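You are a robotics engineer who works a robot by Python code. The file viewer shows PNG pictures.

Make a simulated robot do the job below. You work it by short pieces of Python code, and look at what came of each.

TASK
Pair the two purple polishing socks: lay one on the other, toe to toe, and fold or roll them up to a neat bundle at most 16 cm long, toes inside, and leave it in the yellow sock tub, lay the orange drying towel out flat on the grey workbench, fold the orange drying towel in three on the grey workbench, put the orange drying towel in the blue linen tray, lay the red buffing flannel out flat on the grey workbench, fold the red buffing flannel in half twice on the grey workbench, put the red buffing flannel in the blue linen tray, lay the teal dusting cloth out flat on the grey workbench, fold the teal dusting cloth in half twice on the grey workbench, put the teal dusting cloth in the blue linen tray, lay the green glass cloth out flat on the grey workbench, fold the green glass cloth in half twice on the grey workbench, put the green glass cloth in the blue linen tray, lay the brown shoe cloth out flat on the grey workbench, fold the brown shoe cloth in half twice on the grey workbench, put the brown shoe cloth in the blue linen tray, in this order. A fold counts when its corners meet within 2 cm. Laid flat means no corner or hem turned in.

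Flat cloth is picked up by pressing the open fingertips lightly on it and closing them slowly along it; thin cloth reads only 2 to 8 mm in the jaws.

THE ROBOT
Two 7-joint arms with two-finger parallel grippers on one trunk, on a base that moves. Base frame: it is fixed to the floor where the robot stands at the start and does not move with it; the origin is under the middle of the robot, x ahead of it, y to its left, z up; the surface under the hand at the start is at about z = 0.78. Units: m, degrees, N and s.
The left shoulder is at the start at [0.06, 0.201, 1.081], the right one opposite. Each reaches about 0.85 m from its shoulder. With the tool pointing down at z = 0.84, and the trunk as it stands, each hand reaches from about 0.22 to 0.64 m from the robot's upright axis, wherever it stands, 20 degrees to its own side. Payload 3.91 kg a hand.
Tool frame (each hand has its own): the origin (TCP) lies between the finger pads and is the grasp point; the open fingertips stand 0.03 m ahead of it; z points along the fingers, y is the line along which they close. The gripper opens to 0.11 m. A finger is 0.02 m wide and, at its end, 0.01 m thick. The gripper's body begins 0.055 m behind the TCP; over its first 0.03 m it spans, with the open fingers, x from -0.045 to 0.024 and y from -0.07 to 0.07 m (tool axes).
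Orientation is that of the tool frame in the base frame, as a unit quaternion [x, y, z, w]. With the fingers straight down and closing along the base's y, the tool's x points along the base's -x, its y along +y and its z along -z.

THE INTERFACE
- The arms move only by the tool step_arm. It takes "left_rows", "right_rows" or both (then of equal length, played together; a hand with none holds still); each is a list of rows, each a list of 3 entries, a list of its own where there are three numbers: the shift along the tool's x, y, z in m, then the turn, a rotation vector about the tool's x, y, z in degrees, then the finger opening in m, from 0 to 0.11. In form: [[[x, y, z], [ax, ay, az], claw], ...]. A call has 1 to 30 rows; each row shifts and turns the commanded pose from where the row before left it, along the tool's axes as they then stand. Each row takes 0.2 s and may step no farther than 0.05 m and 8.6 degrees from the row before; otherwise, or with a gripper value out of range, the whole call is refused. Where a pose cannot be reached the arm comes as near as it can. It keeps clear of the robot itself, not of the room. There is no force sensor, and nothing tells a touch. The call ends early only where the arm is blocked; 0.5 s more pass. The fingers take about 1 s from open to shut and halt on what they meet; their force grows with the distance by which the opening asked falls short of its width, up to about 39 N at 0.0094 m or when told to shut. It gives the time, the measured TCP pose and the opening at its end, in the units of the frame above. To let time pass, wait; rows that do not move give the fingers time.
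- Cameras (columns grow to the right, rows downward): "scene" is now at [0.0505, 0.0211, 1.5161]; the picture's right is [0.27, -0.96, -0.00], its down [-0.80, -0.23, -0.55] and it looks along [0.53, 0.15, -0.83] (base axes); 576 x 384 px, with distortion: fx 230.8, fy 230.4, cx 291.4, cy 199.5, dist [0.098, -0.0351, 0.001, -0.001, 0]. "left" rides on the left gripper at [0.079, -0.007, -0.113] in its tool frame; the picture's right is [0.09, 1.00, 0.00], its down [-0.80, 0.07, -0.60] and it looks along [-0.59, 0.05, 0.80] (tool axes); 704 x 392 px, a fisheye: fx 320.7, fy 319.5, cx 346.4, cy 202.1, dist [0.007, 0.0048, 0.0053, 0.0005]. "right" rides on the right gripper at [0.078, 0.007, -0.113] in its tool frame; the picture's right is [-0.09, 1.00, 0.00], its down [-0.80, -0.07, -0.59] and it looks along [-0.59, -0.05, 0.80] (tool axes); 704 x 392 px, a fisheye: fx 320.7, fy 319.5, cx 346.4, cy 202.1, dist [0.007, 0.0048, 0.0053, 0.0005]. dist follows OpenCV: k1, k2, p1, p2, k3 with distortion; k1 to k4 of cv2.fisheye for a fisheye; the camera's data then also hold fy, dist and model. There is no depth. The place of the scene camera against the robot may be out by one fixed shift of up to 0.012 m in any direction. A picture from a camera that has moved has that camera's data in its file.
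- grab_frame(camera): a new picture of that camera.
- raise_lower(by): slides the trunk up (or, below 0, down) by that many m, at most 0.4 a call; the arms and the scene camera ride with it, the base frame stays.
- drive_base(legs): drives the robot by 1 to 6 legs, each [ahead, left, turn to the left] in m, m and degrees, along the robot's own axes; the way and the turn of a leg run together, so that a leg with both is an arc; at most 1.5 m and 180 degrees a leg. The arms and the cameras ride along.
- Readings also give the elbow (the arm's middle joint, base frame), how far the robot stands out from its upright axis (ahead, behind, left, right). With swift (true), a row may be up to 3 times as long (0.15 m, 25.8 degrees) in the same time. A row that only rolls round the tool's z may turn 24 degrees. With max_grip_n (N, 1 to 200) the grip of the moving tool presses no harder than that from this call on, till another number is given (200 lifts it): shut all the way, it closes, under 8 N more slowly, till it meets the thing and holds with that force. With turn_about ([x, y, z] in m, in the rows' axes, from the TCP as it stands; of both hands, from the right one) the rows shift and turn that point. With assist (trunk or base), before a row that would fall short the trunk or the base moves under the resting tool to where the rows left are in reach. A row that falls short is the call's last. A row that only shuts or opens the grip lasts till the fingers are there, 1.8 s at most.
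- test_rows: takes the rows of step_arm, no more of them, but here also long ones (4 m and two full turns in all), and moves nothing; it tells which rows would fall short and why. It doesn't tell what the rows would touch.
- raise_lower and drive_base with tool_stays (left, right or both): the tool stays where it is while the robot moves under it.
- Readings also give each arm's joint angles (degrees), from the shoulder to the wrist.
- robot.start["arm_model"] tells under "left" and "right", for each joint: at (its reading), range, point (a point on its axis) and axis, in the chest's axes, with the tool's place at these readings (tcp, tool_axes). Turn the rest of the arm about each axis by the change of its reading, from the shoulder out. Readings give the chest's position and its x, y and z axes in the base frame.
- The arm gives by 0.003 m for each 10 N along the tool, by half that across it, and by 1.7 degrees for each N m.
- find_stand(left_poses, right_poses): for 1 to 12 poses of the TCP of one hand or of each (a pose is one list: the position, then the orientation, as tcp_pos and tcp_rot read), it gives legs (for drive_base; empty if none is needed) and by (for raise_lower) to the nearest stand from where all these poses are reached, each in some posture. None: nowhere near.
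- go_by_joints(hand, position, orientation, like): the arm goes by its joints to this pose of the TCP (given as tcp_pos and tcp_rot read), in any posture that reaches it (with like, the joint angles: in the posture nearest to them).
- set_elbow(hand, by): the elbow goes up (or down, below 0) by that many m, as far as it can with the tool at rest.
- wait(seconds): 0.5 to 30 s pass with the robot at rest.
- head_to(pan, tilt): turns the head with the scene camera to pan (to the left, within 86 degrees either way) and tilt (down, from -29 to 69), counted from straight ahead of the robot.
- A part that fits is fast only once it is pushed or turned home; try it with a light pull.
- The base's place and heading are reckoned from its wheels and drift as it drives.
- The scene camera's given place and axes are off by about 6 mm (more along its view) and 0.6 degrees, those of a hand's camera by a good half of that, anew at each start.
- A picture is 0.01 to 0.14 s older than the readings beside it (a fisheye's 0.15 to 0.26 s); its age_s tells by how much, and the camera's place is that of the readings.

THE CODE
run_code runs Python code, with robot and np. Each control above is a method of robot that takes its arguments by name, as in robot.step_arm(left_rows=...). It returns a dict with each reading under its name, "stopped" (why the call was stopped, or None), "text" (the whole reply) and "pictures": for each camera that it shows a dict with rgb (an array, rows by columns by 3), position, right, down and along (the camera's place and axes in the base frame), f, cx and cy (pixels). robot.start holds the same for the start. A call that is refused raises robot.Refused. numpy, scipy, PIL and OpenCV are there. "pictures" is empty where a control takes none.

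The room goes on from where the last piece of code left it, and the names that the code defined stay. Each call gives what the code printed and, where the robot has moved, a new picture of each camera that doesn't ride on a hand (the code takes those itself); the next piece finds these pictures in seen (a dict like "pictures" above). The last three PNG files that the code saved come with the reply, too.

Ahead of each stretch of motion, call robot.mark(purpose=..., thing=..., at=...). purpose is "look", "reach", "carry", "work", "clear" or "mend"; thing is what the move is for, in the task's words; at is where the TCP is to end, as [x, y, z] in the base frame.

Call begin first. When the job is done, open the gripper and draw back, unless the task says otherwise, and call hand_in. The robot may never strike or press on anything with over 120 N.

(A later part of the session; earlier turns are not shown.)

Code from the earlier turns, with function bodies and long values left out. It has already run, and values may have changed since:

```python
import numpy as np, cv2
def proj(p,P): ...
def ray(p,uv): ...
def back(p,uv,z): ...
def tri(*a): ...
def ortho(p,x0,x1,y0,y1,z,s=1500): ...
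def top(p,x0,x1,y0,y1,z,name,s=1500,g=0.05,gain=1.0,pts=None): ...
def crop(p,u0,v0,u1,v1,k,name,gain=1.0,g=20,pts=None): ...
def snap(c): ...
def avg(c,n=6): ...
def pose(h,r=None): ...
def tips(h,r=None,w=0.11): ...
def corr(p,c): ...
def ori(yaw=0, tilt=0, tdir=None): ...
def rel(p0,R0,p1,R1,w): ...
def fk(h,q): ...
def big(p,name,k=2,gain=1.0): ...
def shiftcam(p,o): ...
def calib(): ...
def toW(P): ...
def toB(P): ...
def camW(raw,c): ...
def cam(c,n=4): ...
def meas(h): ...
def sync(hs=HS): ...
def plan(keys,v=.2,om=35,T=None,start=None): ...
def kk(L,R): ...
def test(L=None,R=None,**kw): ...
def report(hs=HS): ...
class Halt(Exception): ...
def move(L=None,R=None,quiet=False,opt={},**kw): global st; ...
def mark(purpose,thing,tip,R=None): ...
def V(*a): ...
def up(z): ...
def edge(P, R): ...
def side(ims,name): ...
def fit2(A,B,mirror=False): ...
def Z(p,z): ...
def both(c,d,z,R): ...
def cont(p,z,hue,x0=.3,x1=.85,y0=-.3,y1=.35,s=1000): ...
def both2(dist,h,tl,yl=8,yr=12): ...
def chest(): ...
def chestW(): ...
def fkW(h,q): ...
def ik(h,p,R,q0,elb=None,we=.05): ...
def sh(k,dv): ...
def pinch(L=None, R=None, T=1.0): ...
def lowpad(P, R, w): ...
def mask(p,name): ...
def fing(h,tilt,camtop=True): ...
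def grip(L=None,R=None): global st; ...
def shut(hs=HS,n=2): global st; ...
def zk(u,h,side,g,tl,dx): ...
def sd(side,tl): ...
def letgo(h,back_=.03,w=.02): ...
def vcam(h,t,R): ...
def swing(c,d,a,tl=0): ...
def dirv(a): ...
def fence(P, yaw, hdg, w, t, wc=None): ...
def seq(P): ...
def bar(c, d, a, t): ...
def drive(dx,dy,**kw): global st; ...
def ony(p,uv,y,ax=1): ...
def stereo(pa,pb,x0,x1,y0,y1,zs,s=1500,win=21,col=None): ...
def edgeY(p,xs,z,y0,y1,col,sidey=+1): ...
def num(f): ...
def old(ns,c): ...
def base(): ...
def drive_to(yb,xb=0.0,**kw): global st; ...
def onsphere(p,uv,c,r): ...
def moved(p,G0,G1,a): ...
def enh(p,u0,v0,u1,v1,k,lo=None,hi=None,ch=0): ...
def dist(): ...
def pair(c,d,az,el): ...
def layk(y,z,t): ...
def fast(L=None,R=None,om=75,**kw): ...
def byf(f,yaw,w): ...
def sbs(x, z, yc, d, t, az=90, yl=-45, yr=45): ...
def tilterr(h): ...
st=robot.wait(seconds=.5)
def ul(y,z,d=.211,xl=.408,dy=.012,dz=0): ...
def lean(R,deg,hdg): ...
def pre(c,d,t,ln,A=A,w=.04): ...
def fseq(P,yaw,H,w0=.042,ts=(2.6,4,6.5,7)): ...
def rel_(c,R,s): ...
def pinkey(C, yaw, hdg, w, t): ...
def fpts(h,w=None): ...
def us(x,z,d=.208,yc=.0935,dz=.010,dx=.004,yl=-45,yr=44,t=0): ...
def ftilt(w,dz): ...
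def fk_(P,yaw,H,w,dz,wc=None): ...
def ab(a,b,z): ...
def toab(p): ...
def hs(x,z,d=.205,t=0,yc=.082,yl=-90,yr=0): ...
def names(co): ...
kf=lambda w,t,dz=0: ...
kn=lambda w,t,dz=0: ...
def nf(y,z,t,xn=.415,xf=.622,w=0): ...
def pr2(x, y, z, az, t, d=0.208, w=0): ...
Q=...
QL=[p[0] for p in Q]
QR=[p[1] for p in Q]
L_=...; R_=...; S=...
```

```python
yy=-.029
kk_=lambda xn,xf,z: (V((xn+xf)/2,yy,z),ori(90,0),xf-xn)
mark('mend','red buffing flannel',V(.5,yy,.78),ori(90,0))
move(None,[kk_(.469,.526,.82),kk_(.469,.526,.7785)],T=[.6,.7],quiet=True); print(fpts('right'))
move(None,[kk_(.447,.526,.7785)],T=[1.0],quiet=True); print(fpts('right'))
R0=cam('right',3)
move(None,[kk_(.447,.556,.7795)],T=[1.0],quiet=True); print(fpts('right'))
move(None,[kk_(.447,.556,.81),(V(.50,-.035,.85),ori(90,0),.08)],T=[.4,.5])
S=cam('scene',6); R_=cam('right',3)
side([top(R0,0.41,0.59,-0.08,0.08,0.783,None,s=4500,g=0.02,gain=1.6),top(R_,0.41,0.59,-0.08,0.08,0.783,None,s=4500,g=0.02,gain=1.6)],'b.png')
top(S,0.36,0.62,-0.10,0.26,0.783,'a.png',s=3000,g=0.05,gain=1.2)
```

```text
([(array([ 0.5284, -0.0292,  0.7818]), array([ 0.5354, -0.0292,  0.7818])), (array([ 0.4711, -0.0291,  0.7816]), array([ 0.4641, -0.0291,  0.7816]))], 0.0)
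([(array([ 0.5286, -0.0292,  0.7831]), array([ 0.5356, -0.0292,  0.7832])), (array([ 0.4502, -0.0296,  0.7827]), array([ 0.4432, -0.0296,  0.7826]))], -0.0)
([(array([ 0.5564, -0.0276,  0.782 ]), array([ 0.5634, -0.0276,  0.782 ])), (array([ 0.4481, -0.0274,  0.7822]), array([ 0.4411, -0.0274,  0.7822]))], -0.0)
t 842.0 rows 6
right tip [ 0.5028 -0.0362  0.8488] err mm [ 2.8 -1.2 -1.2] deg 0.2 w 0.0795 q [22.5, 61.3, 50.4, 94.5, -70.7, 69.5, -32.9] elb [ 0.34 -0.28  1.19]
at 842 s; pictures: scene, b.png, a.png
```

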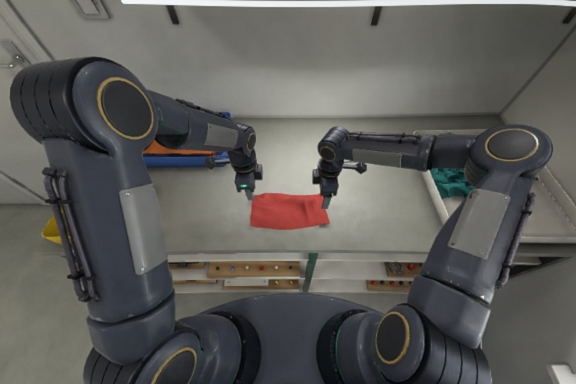

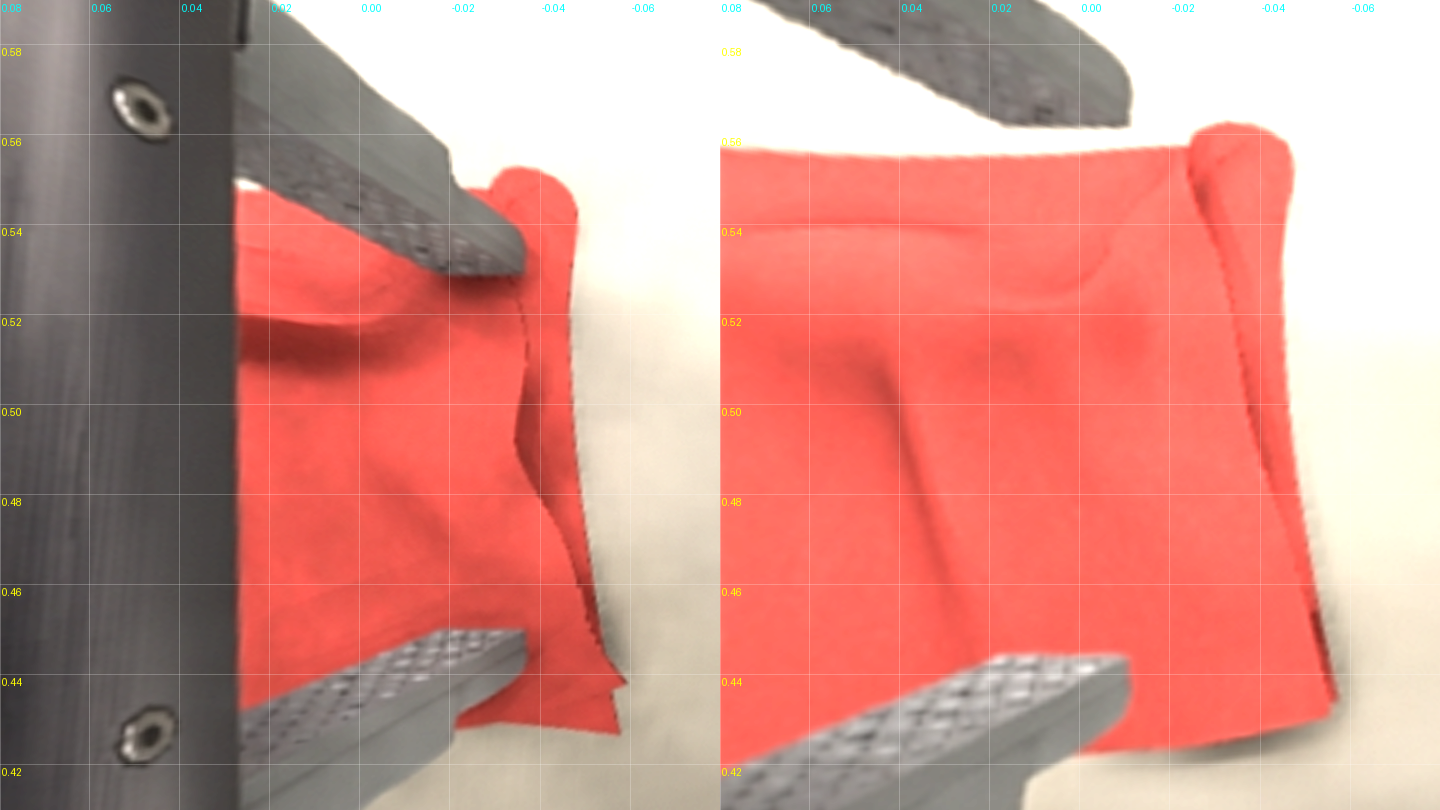

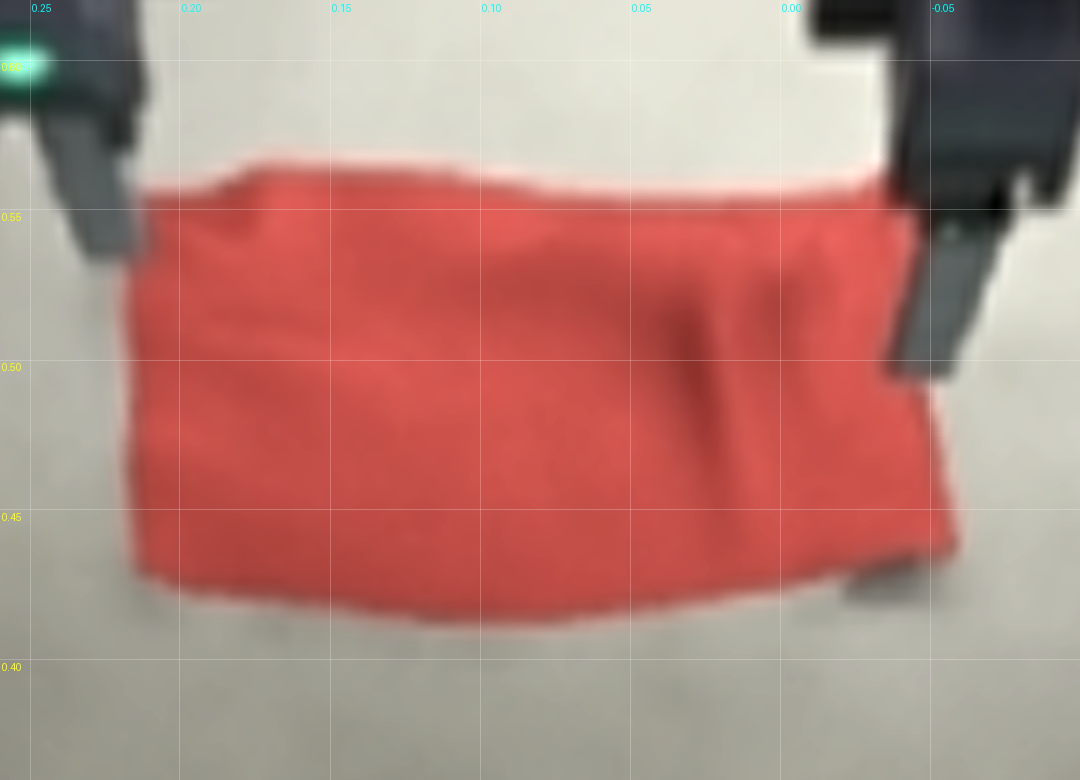

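```python
WP=.074; RN=ori(1,0); RF=ori(-179,0)
cn=V(.446,.080,0); cf=V(.540,.0825,0)
KL=[(V(.53,.16,.86),ori(-135,0),WP),(V(.545,.10,.83),RF,WP),(Z(cf,.805),RF,WP)]; KR=[(V(.46,-.01,.85),ori(45,0),WP),(V(.44,.06,.83),RN,WP),(Z(cn,.805),RN,WP)]
mark('work','red buffing flannel',Z(cf,.78),RF)
if fast(KL,KR,om=65):
    L_=cam('left',3); R_=cam('right',3)
    side([top(L_,0.39,0.59,-0.08,0.24,0.783,None,s=2900,g=0.02,gain=1.2,pts=[Z(cf,.783)]),top(R_,0.39,0.59,-0.08,0.24,0.783,None,s=2900,g=0.02,gain=1.5,pts=[Z(cn,.783)])],'a.png')
    big(R_,'b.png',2)
```

```text
test 10 every row is in reach
t 845.0 rows 10
left tip [0.538  0.0836 0.8052] err mm [-2.   1.1  0.2] deg 0.1 w 0.0735 q [-15.2, 66.1, 8.8, 75.9, -35.7, 51.2, -133.8] elb [0.36 0.25 1.24]
right tip [0.4475 0.0806 0.8028] err mm [ 1.5  0.6 -2.2] deg 0.3 w 0.0748 q [1.7, 66.5, 36.7, 97.0, -69.2, 58.2, 73.7] elb [ 0.38 -0.17  1.2 ]
at 845 s; pictures: scene, a.png, b.png
```

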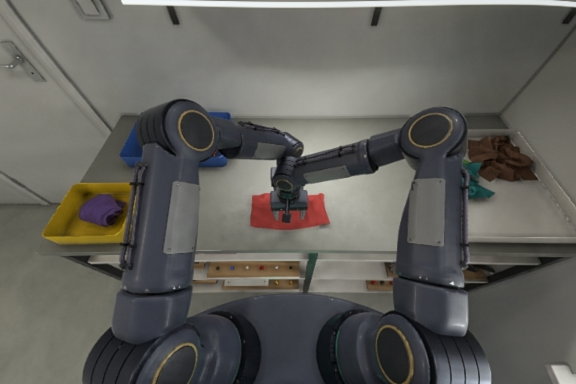

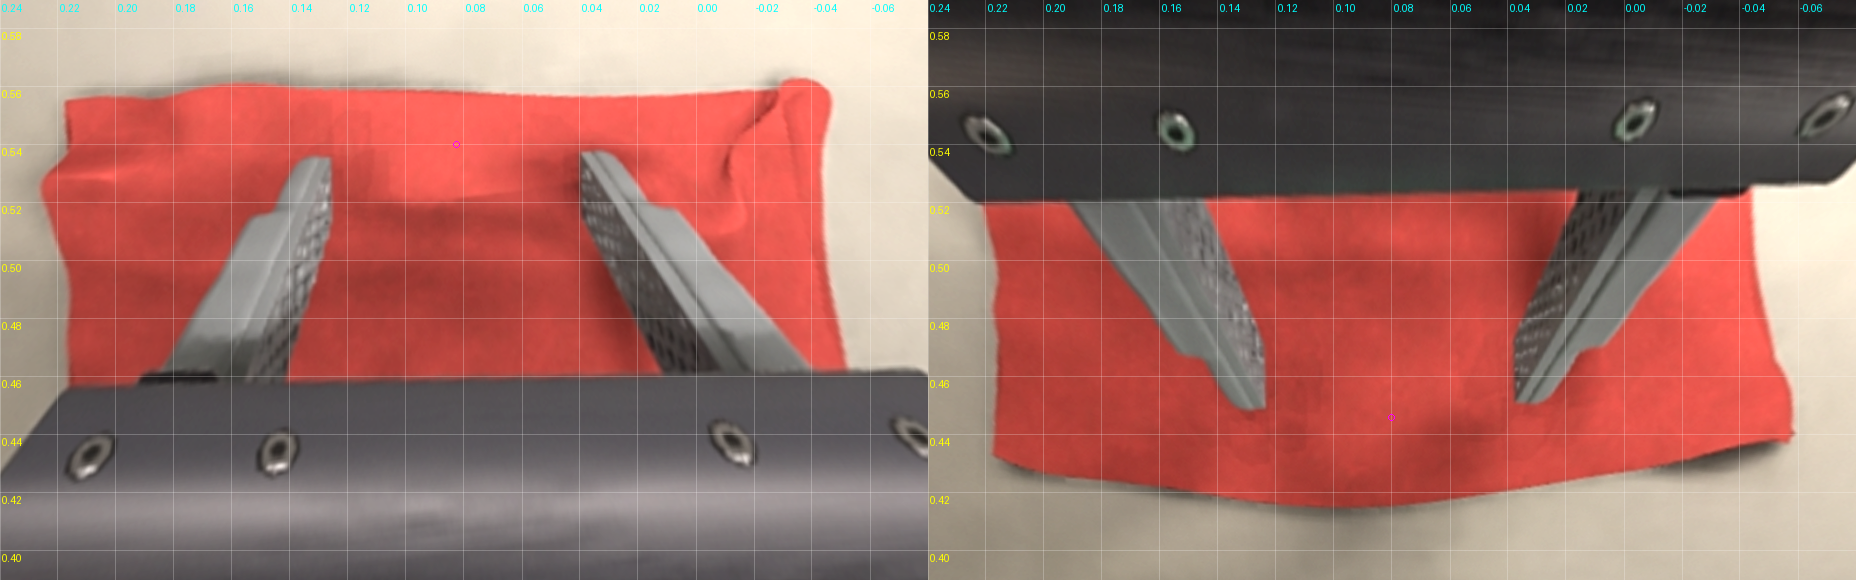

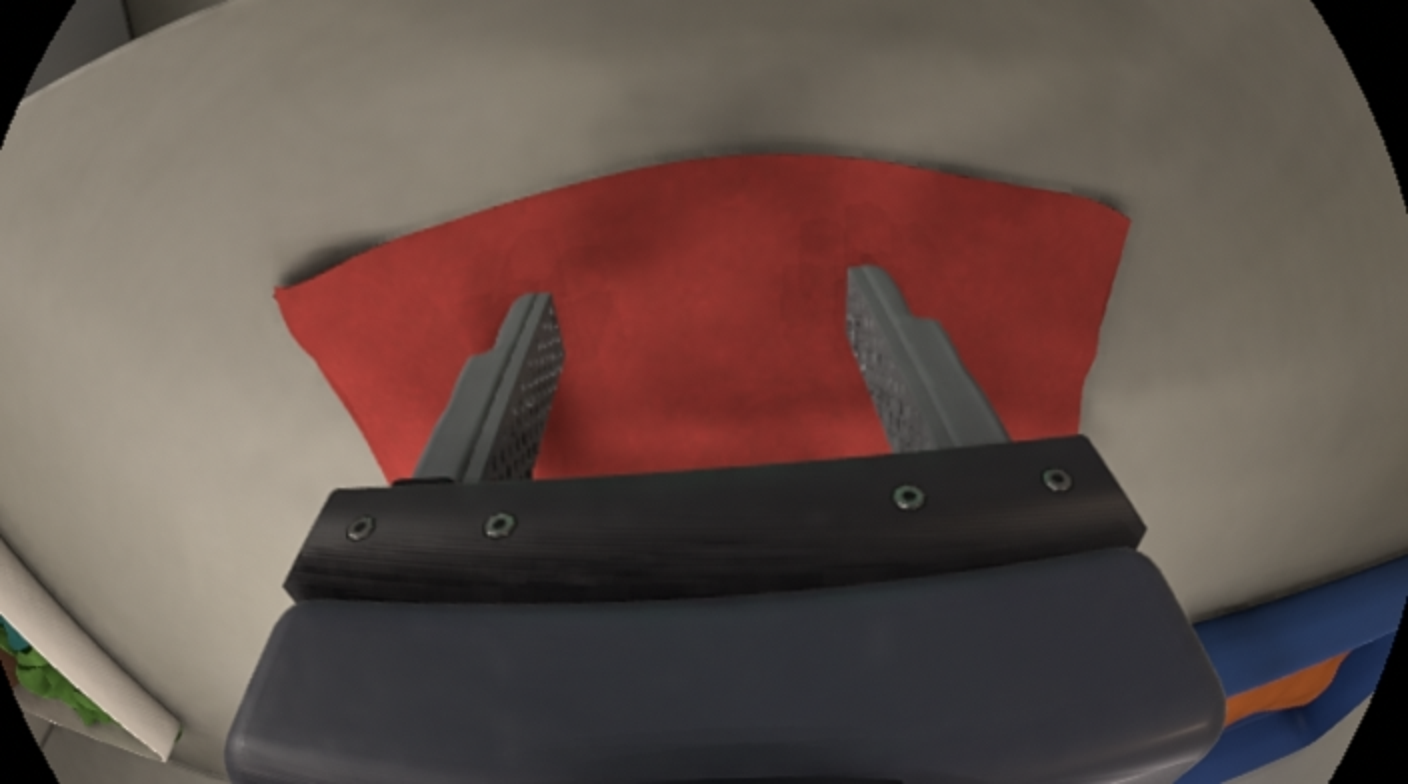

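```python
cn=V(.446,.0790,0); cf=V(.541,.0815,0)
move([(Z(cf,.7785),RF,WP)],[(Z(cn,.7795),RN,WP)],v=.07,quiet=True); print(fpts('left'),fpts('right'))
move([(Z(cf,.7785),RF,.04)],[(Z(cn,.7795),RN,.04)],T=[1.2]); 
L_=cam('left',3); R_=cam('right',3); big(L_,'b.png',2); big(R_,'c.png',2)
```

```text
([(array([0.5395, 0.1177, 0.7829]), array([0.5394, 0.1247, 0.7829])), (array([0.5409, 0.0442, 0.7827]), array([0.5411, 0.0372, 0.7827]))], 0.0) ([(array([0.4482, 0.0451, 0.7827]), array([0.4483, 0.0381, 0.7827])), (array([0.4467, 0.1168, 0.7825]), array([0.4465, 0.1238, 0.7825]))], 0.0)
t 864.4 rows 8
left tip [0.5406 0.0809 0.7828] err mm [-0.4 -0.6  4.3] deg 0.2 w 0.0405 q [-14.6, 69.1, 8.3, 74.6, -36.5, 49.2, -133.7] elb [0.37 0.25 1.22]
right tip [0.4472 0.0808 0.7826] err mm [1.2 1.8 3.1] deg 0.4 w 0.0397 q [1.9, 68.8, 35.1, 96.7, -72.0, 56.0, 75.1] elb [ 0.38 -0.17  1.19]
at 864 s; pictures: scene, b.png, c.png
```

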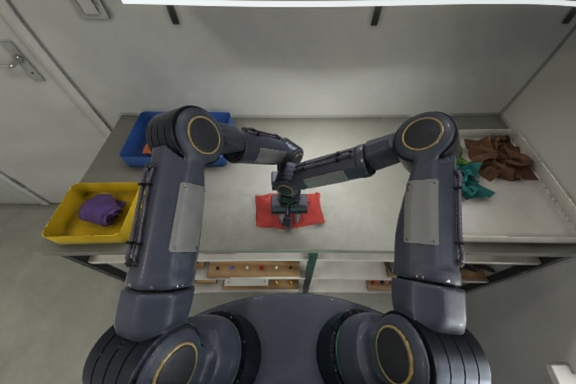

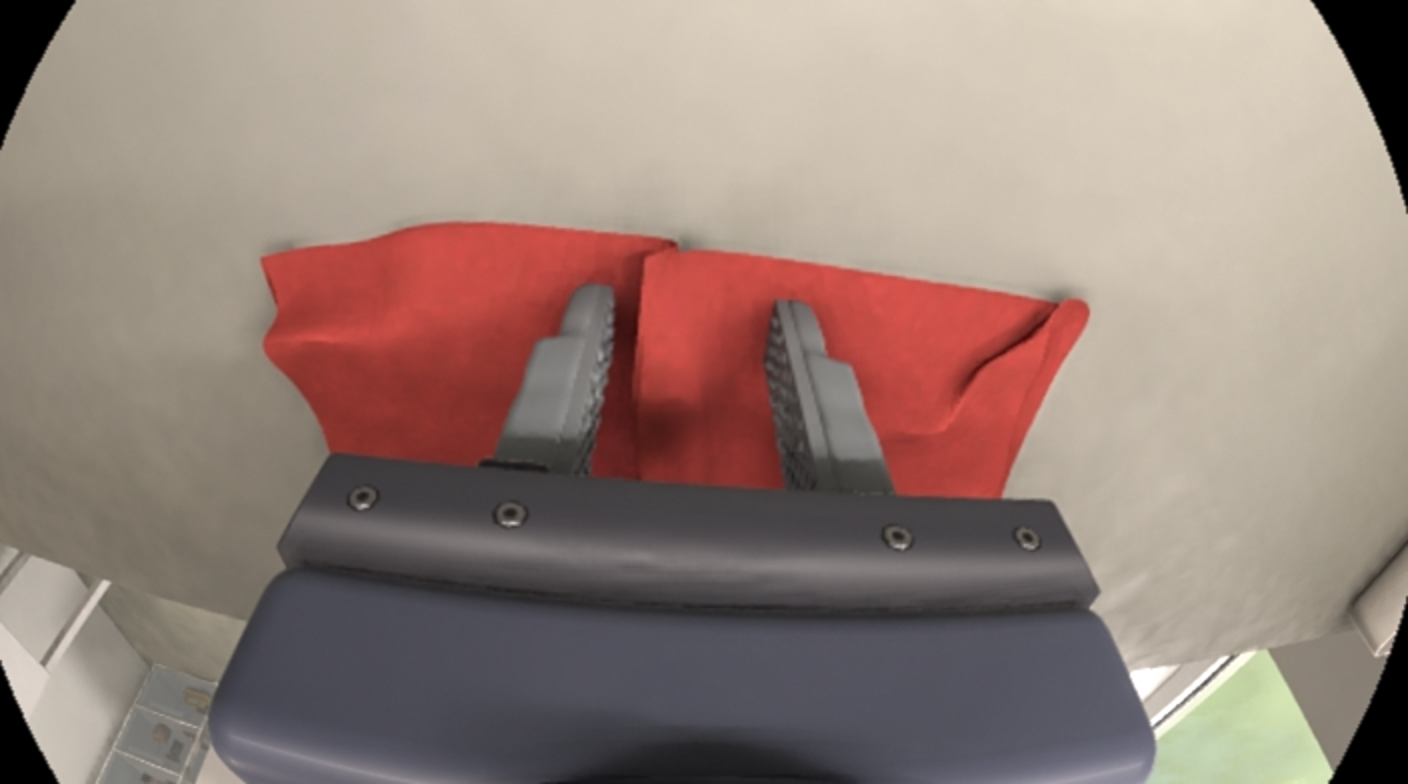

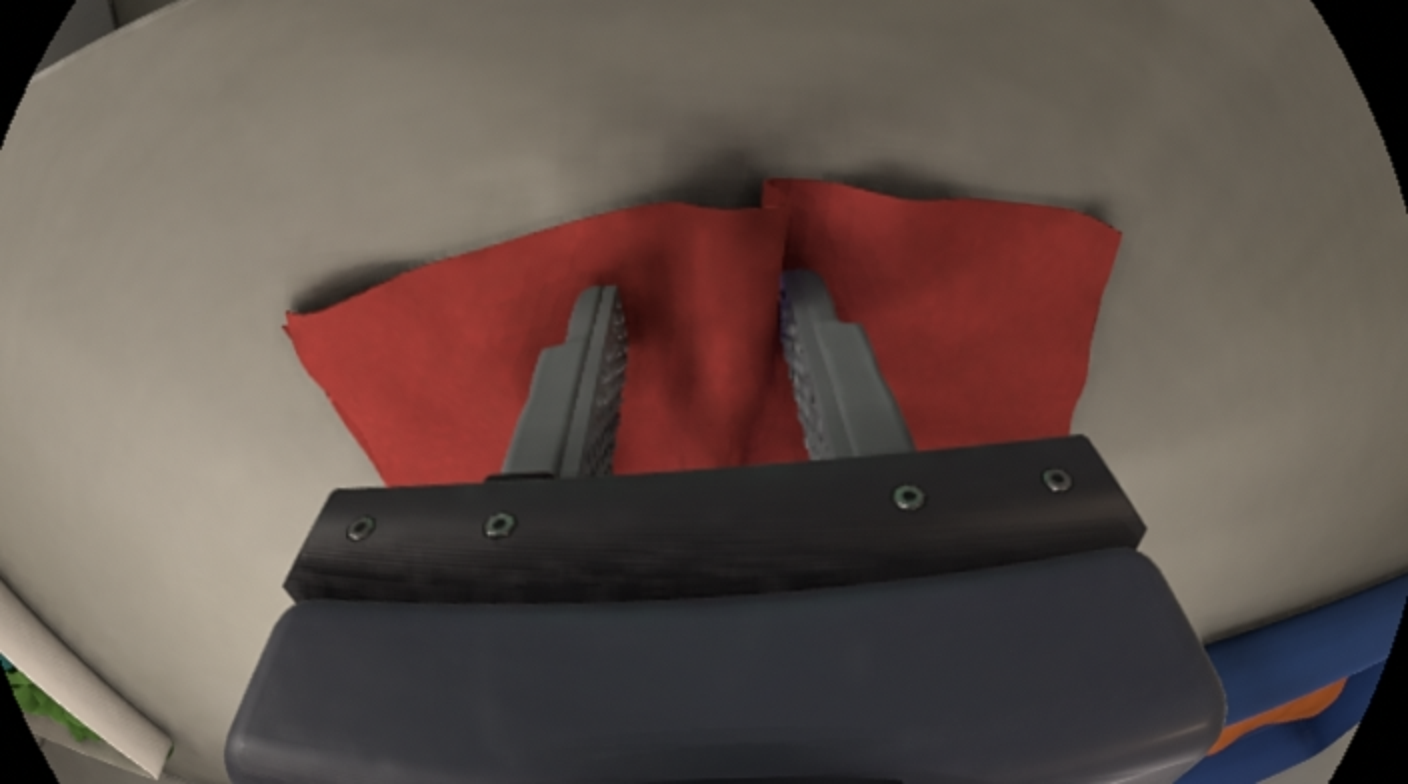

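```python
move([(Z(cf,.7790),RF,0)],[(Z(cn,.780),RN,0)],T=[1.4],quiet=True); report()
L0=cam('left',3); R0=cam('right',3)
KL=[(Z(cf,.85),RF,0),(V(.53,.082,.905),RF,0)]; KR=[(Z(cn,.85),RN,0),(V(.435,.080,.905),RN,0)]
if min(st['left_width'],st['right_width'])>.0015: move(KL,KR,v=.12)
S=cam('scene',6); L_=cam('left',3); R_=cam('right',3)
side([crop(L0,230,70,470,250,4,None,gain=1.3,g=0),crop(R0,230,70,470,250,4,None,gain=1.8,g=0)],'a.png')
side([crop(L_,250,40,450,250,4,None,gain=1.3,g=0),crop(R_,250,40,450,250,4,None,gain=1.8,g=0)],'b.png')
u=np.round(proj(S,V(.44,.08,.85))).astype(int).ravel(); crop(S,u[0]-30,u[1]-30,u[0]+30,u[1]+30,14,'c.png',gain=1.3,g=0)
```

```text
left tip [0.5409 0.0807 0.7816] err mm [-0.1 -0.8  2.6] deg 0.6 w 0.0031 q [-14.8, 68.9, 8.1, 74.8, -36.7, 48.8, -133.3] elb [0.37 0.25 1.22]
right tip [0.4484 0.0785 0.7817] err mm [ 2.4 -0.5  1.7] deg 0.3 w 0.0026 q [2.1, 68.7, 35.1, 96.8, -71.6, 55.9, 74.8] elb [ 0.39 -0.17  1.19]
t 881.0 rows 7
left tip [0.5297 0.0799 0.9053] err mm [-0.3 -2.1  0.3] deg 0.3 w 0.0031 q [-4.4, 59.9, 35.0, 77.7, -52.1, 69.6, -124.0] elb [0.36 0.32 1.25]
right tip [0.436  0.0792 0.9049] err mm [ 1.  -0.8 -0.1] deg 0.2 w 0.0026 q [1.5, 54.6, 44.7, 99.0, -58.7, 67.0, 70.4] elb [ 0.34 -0.19  1.26]
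at 882 s; pictures: scene, a.png, b.png, c.png
```

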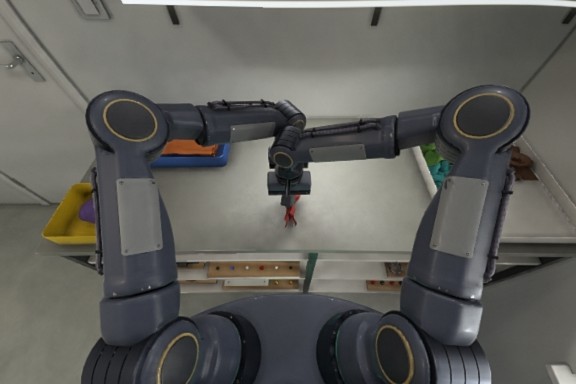

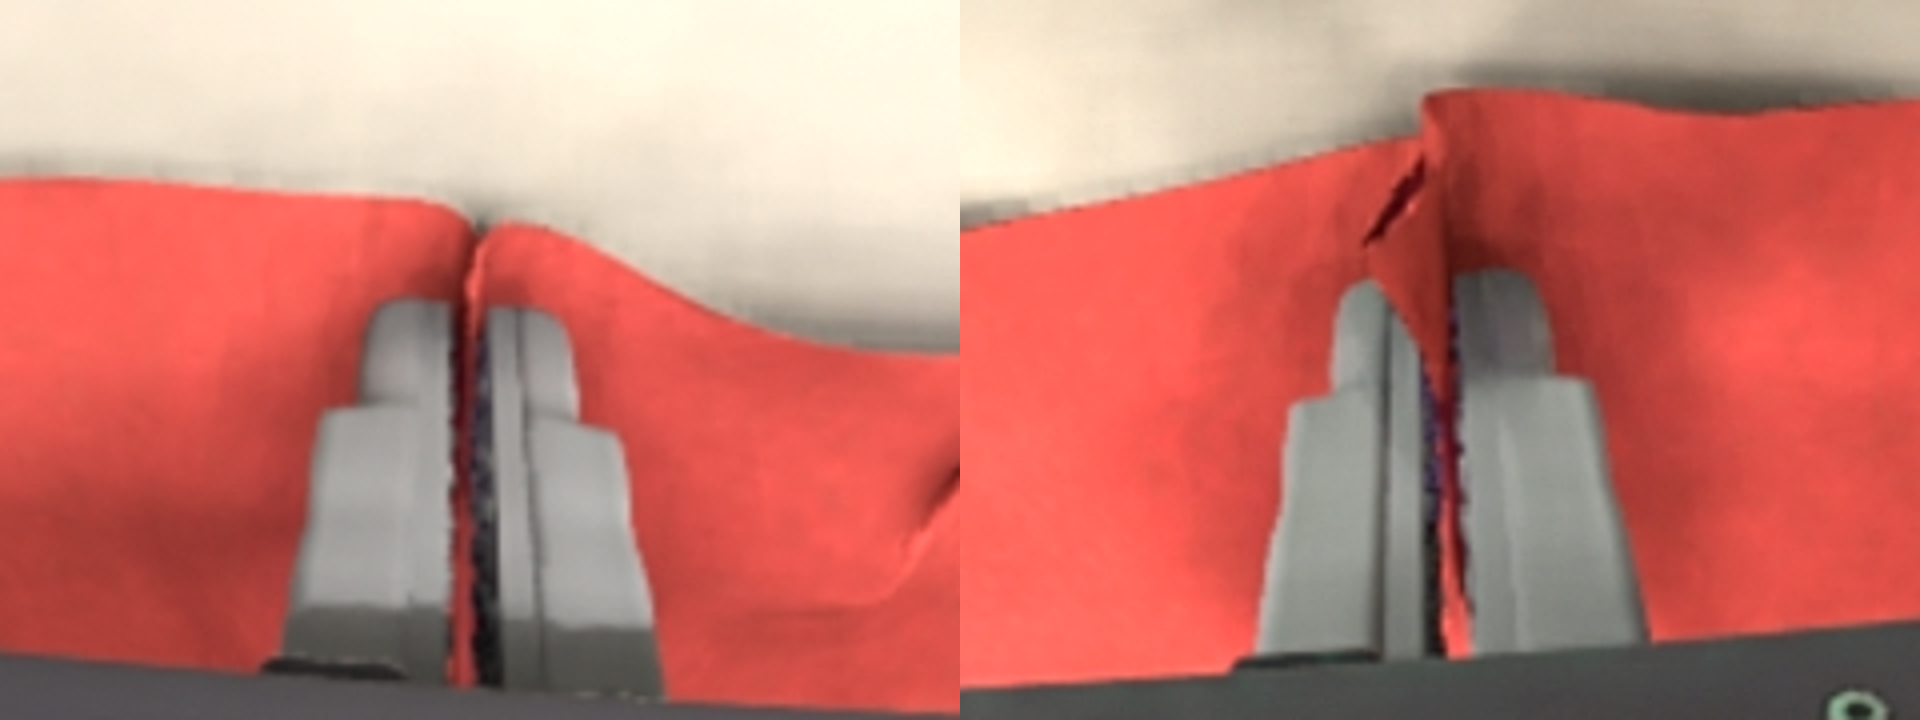

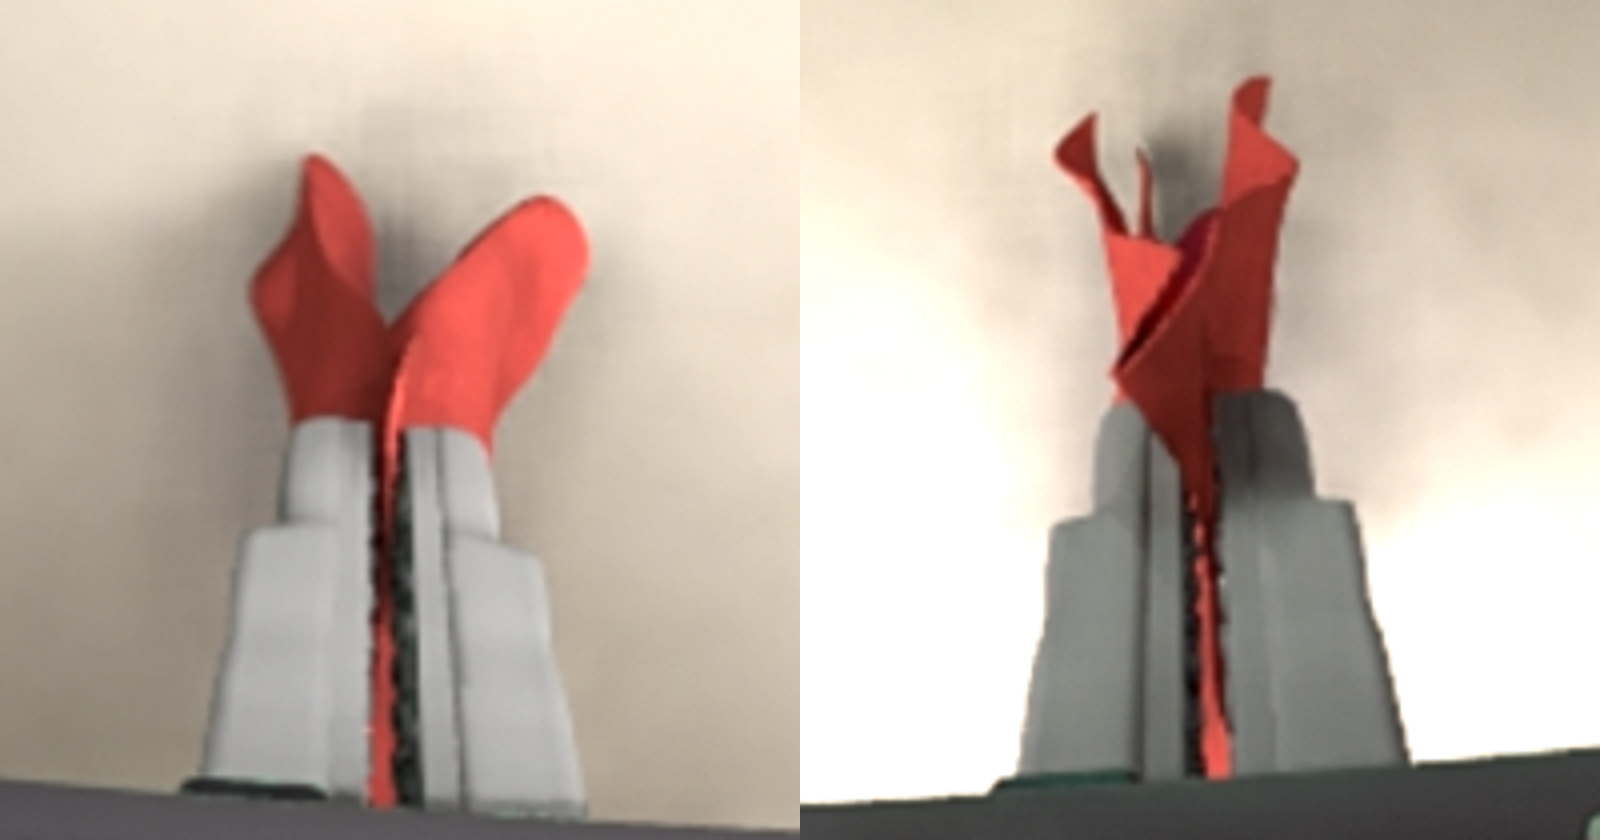

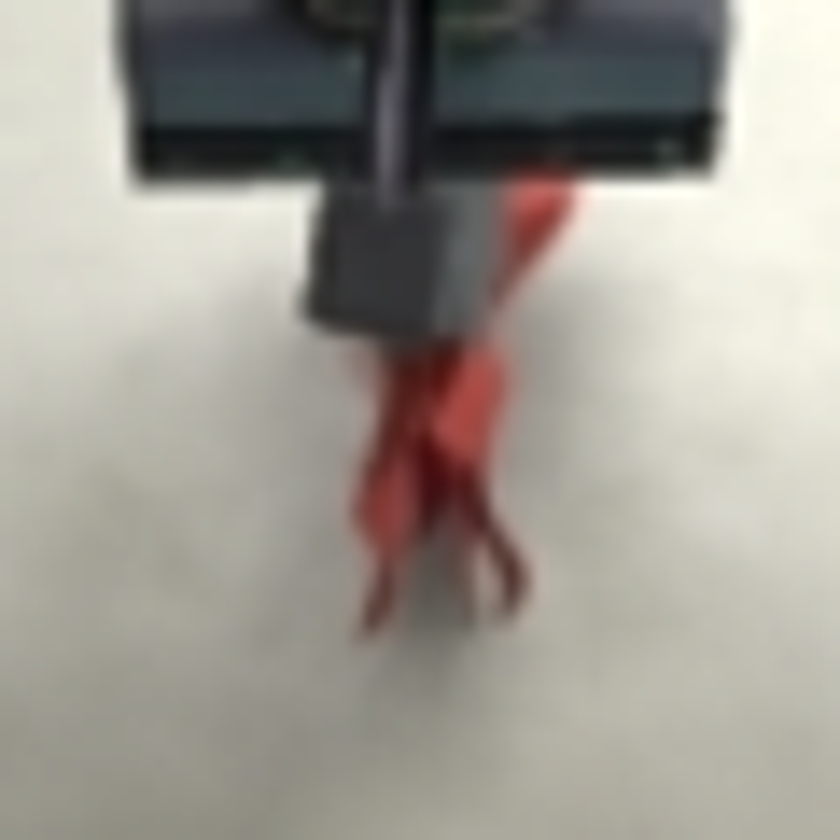

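```python
D2=.095
P=[pr2(.44,.08,.91,30,0,D2),pr2(.37,.08,.91,70,0,D2),pr2(.315,.08,.885,90,0,D2),pr2(.305,.08,.835,90,0,D2)]
Q=[pr2(.322,.08,.812,90,5,D2),pr2(.38,.08,.805,90,15,D2),pr2(.45,.08,.801,90,24,D2),pr2(.515,.08,.796,90,28,D2)]
KL=[p[0] for p in P]; KR=[p[1] for p in P]; QL=[p[0] for p in Q]; QR=[p[1] for p in Q]
if test(KL+QL,KR+QR,om=40):
    mark('work','red buffing flannel',QL[-1][0],QL[-1][1])
    move(KL,KR,v=.2,om=40,quiet=True); move(QL,QR,v=.1)
    S=cam('scene',6); L_=cam('left',3); R_=cam('right',3)
    top(S,0.36,0.62,-0.05,0.21,0.785,'a.png',s=3000,g=0.05,gain=1.2); big(L_,'b.png',2); big(R_,'c.png',2)
```

```text
test 23 every row is in reach
t 888.9 rows 13
left tip [0.516  0.1266 0.7972] err mm [ 1.  -0.9  1.2] deg 0.1 w 0.0031 q [-3.1, 79.1, 21.9, 52.4, -32.0, 86.4, -58.6] elb [0.4  0.29 1.15]
right tip [0.5162 0.0329 0.7958] err mm [ 1.2  0.4 -0.2] deg 0.4 w 0.0026 q [7.3, 85.1, 48.0, 53.2, -56.5, 94.6, -49.6] elb [ 0.4  -0.17  1.1 ]
at 889 s; pictures: scene, a.png, b.png, c.png
```

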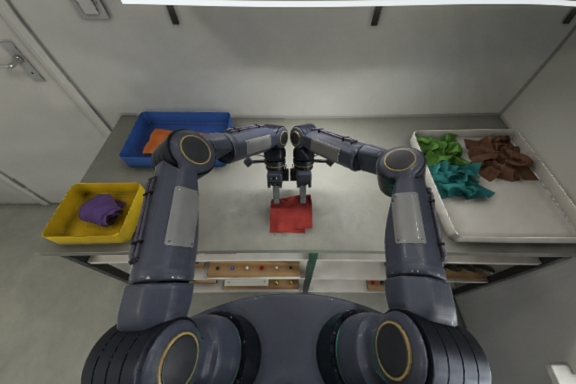

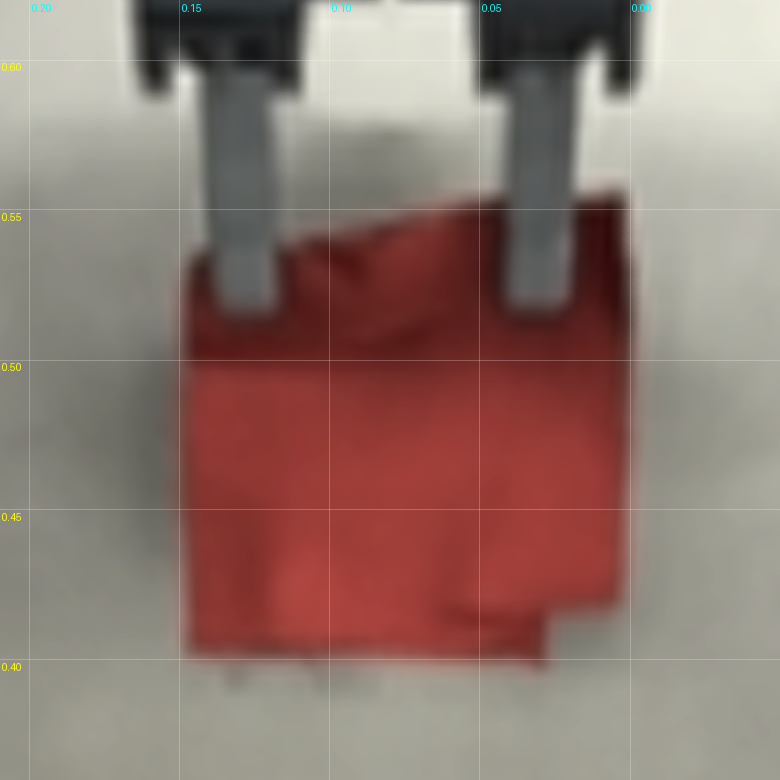

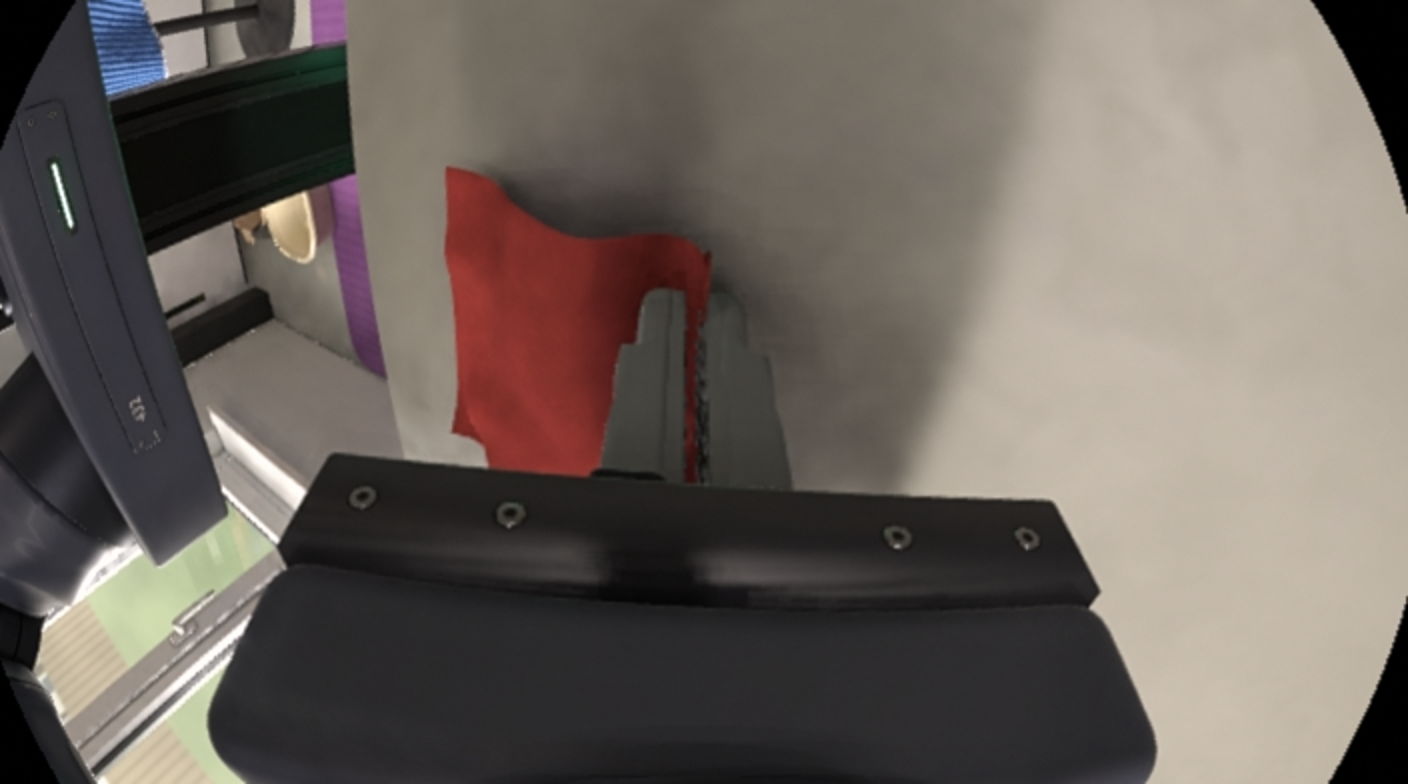

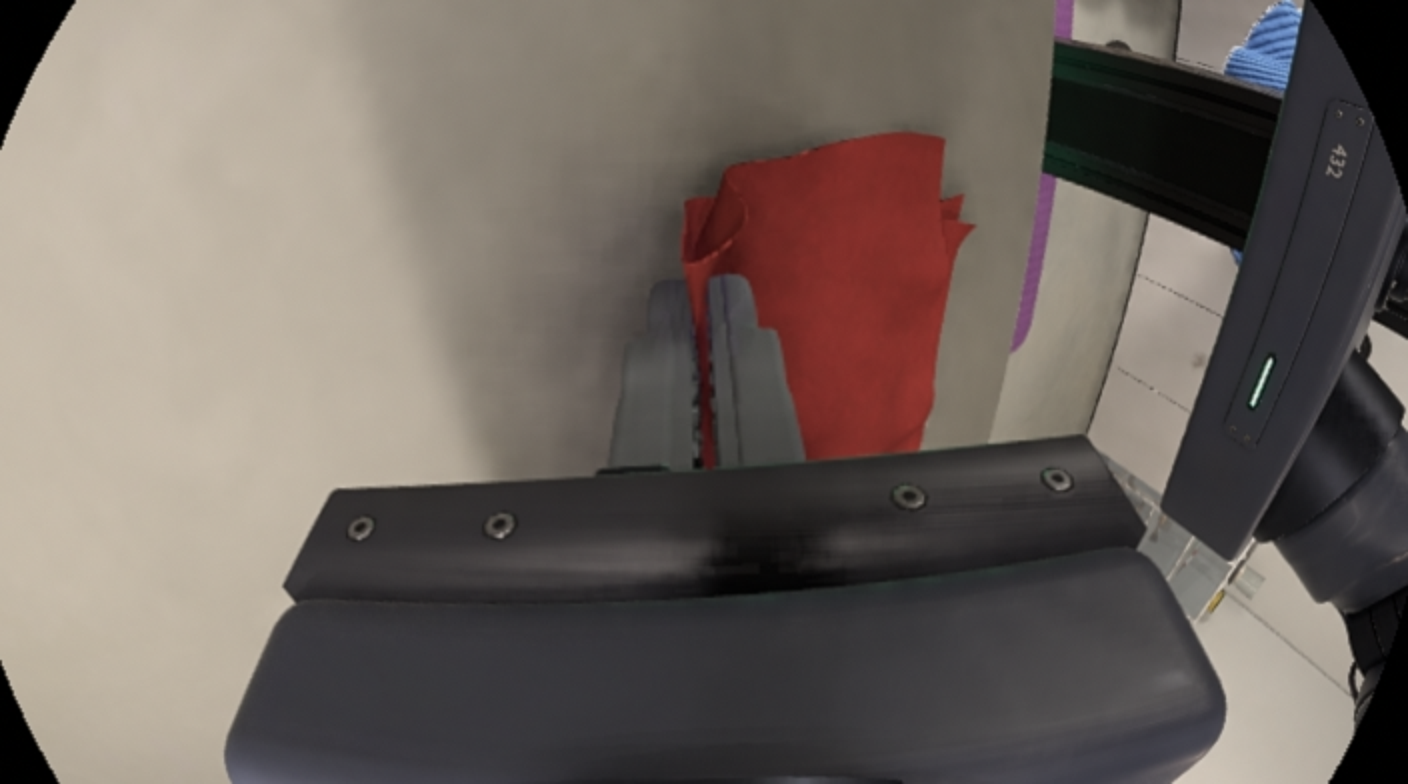

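```python
Q=[pr2(.531,.08,.802,90,26,D2,w=.03),pr2(.562,.08,.814,90,20,D2,w=.034),pr2(.555,.08,.85,90,8,D2+.03,w=.034)]
QL=[p[0] for p in Q]+[(V(.48,.175,.865),ori(-90,0),.034)]; QR=[p[1] for p in Q]+[(V(.45,-.01,.855),ori(80,0),.06)]
if test(QL,QR):
    mark('clear','red buffing flannel',QL[-1][0],QL[-1][1])
    move(QL,QR,T=[.7,.5,.4,.7])
    S=cam('scene',6); L_=cam('left',3); R_=cam('right',3)
    side([top(S,0.37,0.58,-0.03,0.18,0.785,None,s=3000,g=0.02,gain=1.2),top(L_,0.37,0.58,-0.03,0.18,0.785,None,s=3000,g=0.02,gain=1.2),top(R_,0.37,0.58,-0.03,0.18,0.785,None,s=3000,g=0.02,gain=1.5)],'a.png'); big(L_,'b.png',2); big(R_,'c.png',2)
```

```text
test 8 every row is in reach
t 892.5 rows 13
left tip [0.4783 0.1741 0.8663] err mm [-1.7 -0.9  1.3] deg 0.4 w 0.0337 q [-1.4, 47.7, 19.1, 98.0, -45.1, 51.5, -41.4] elb [0.31 0.36 1.3 ]
right tip [ 0.4516 -0.0104  0.8531] err mm [ 1.6 -0.4 -1.9] deg 0.2 w 0.0605 q [20.3, 58.5, 50.1, 104.4, -71.2, 66.7, -12.9] elb [ 0.34 -0.27  1.21]
at 893 s; pictures: scene, a.png, b.png, c.png
```

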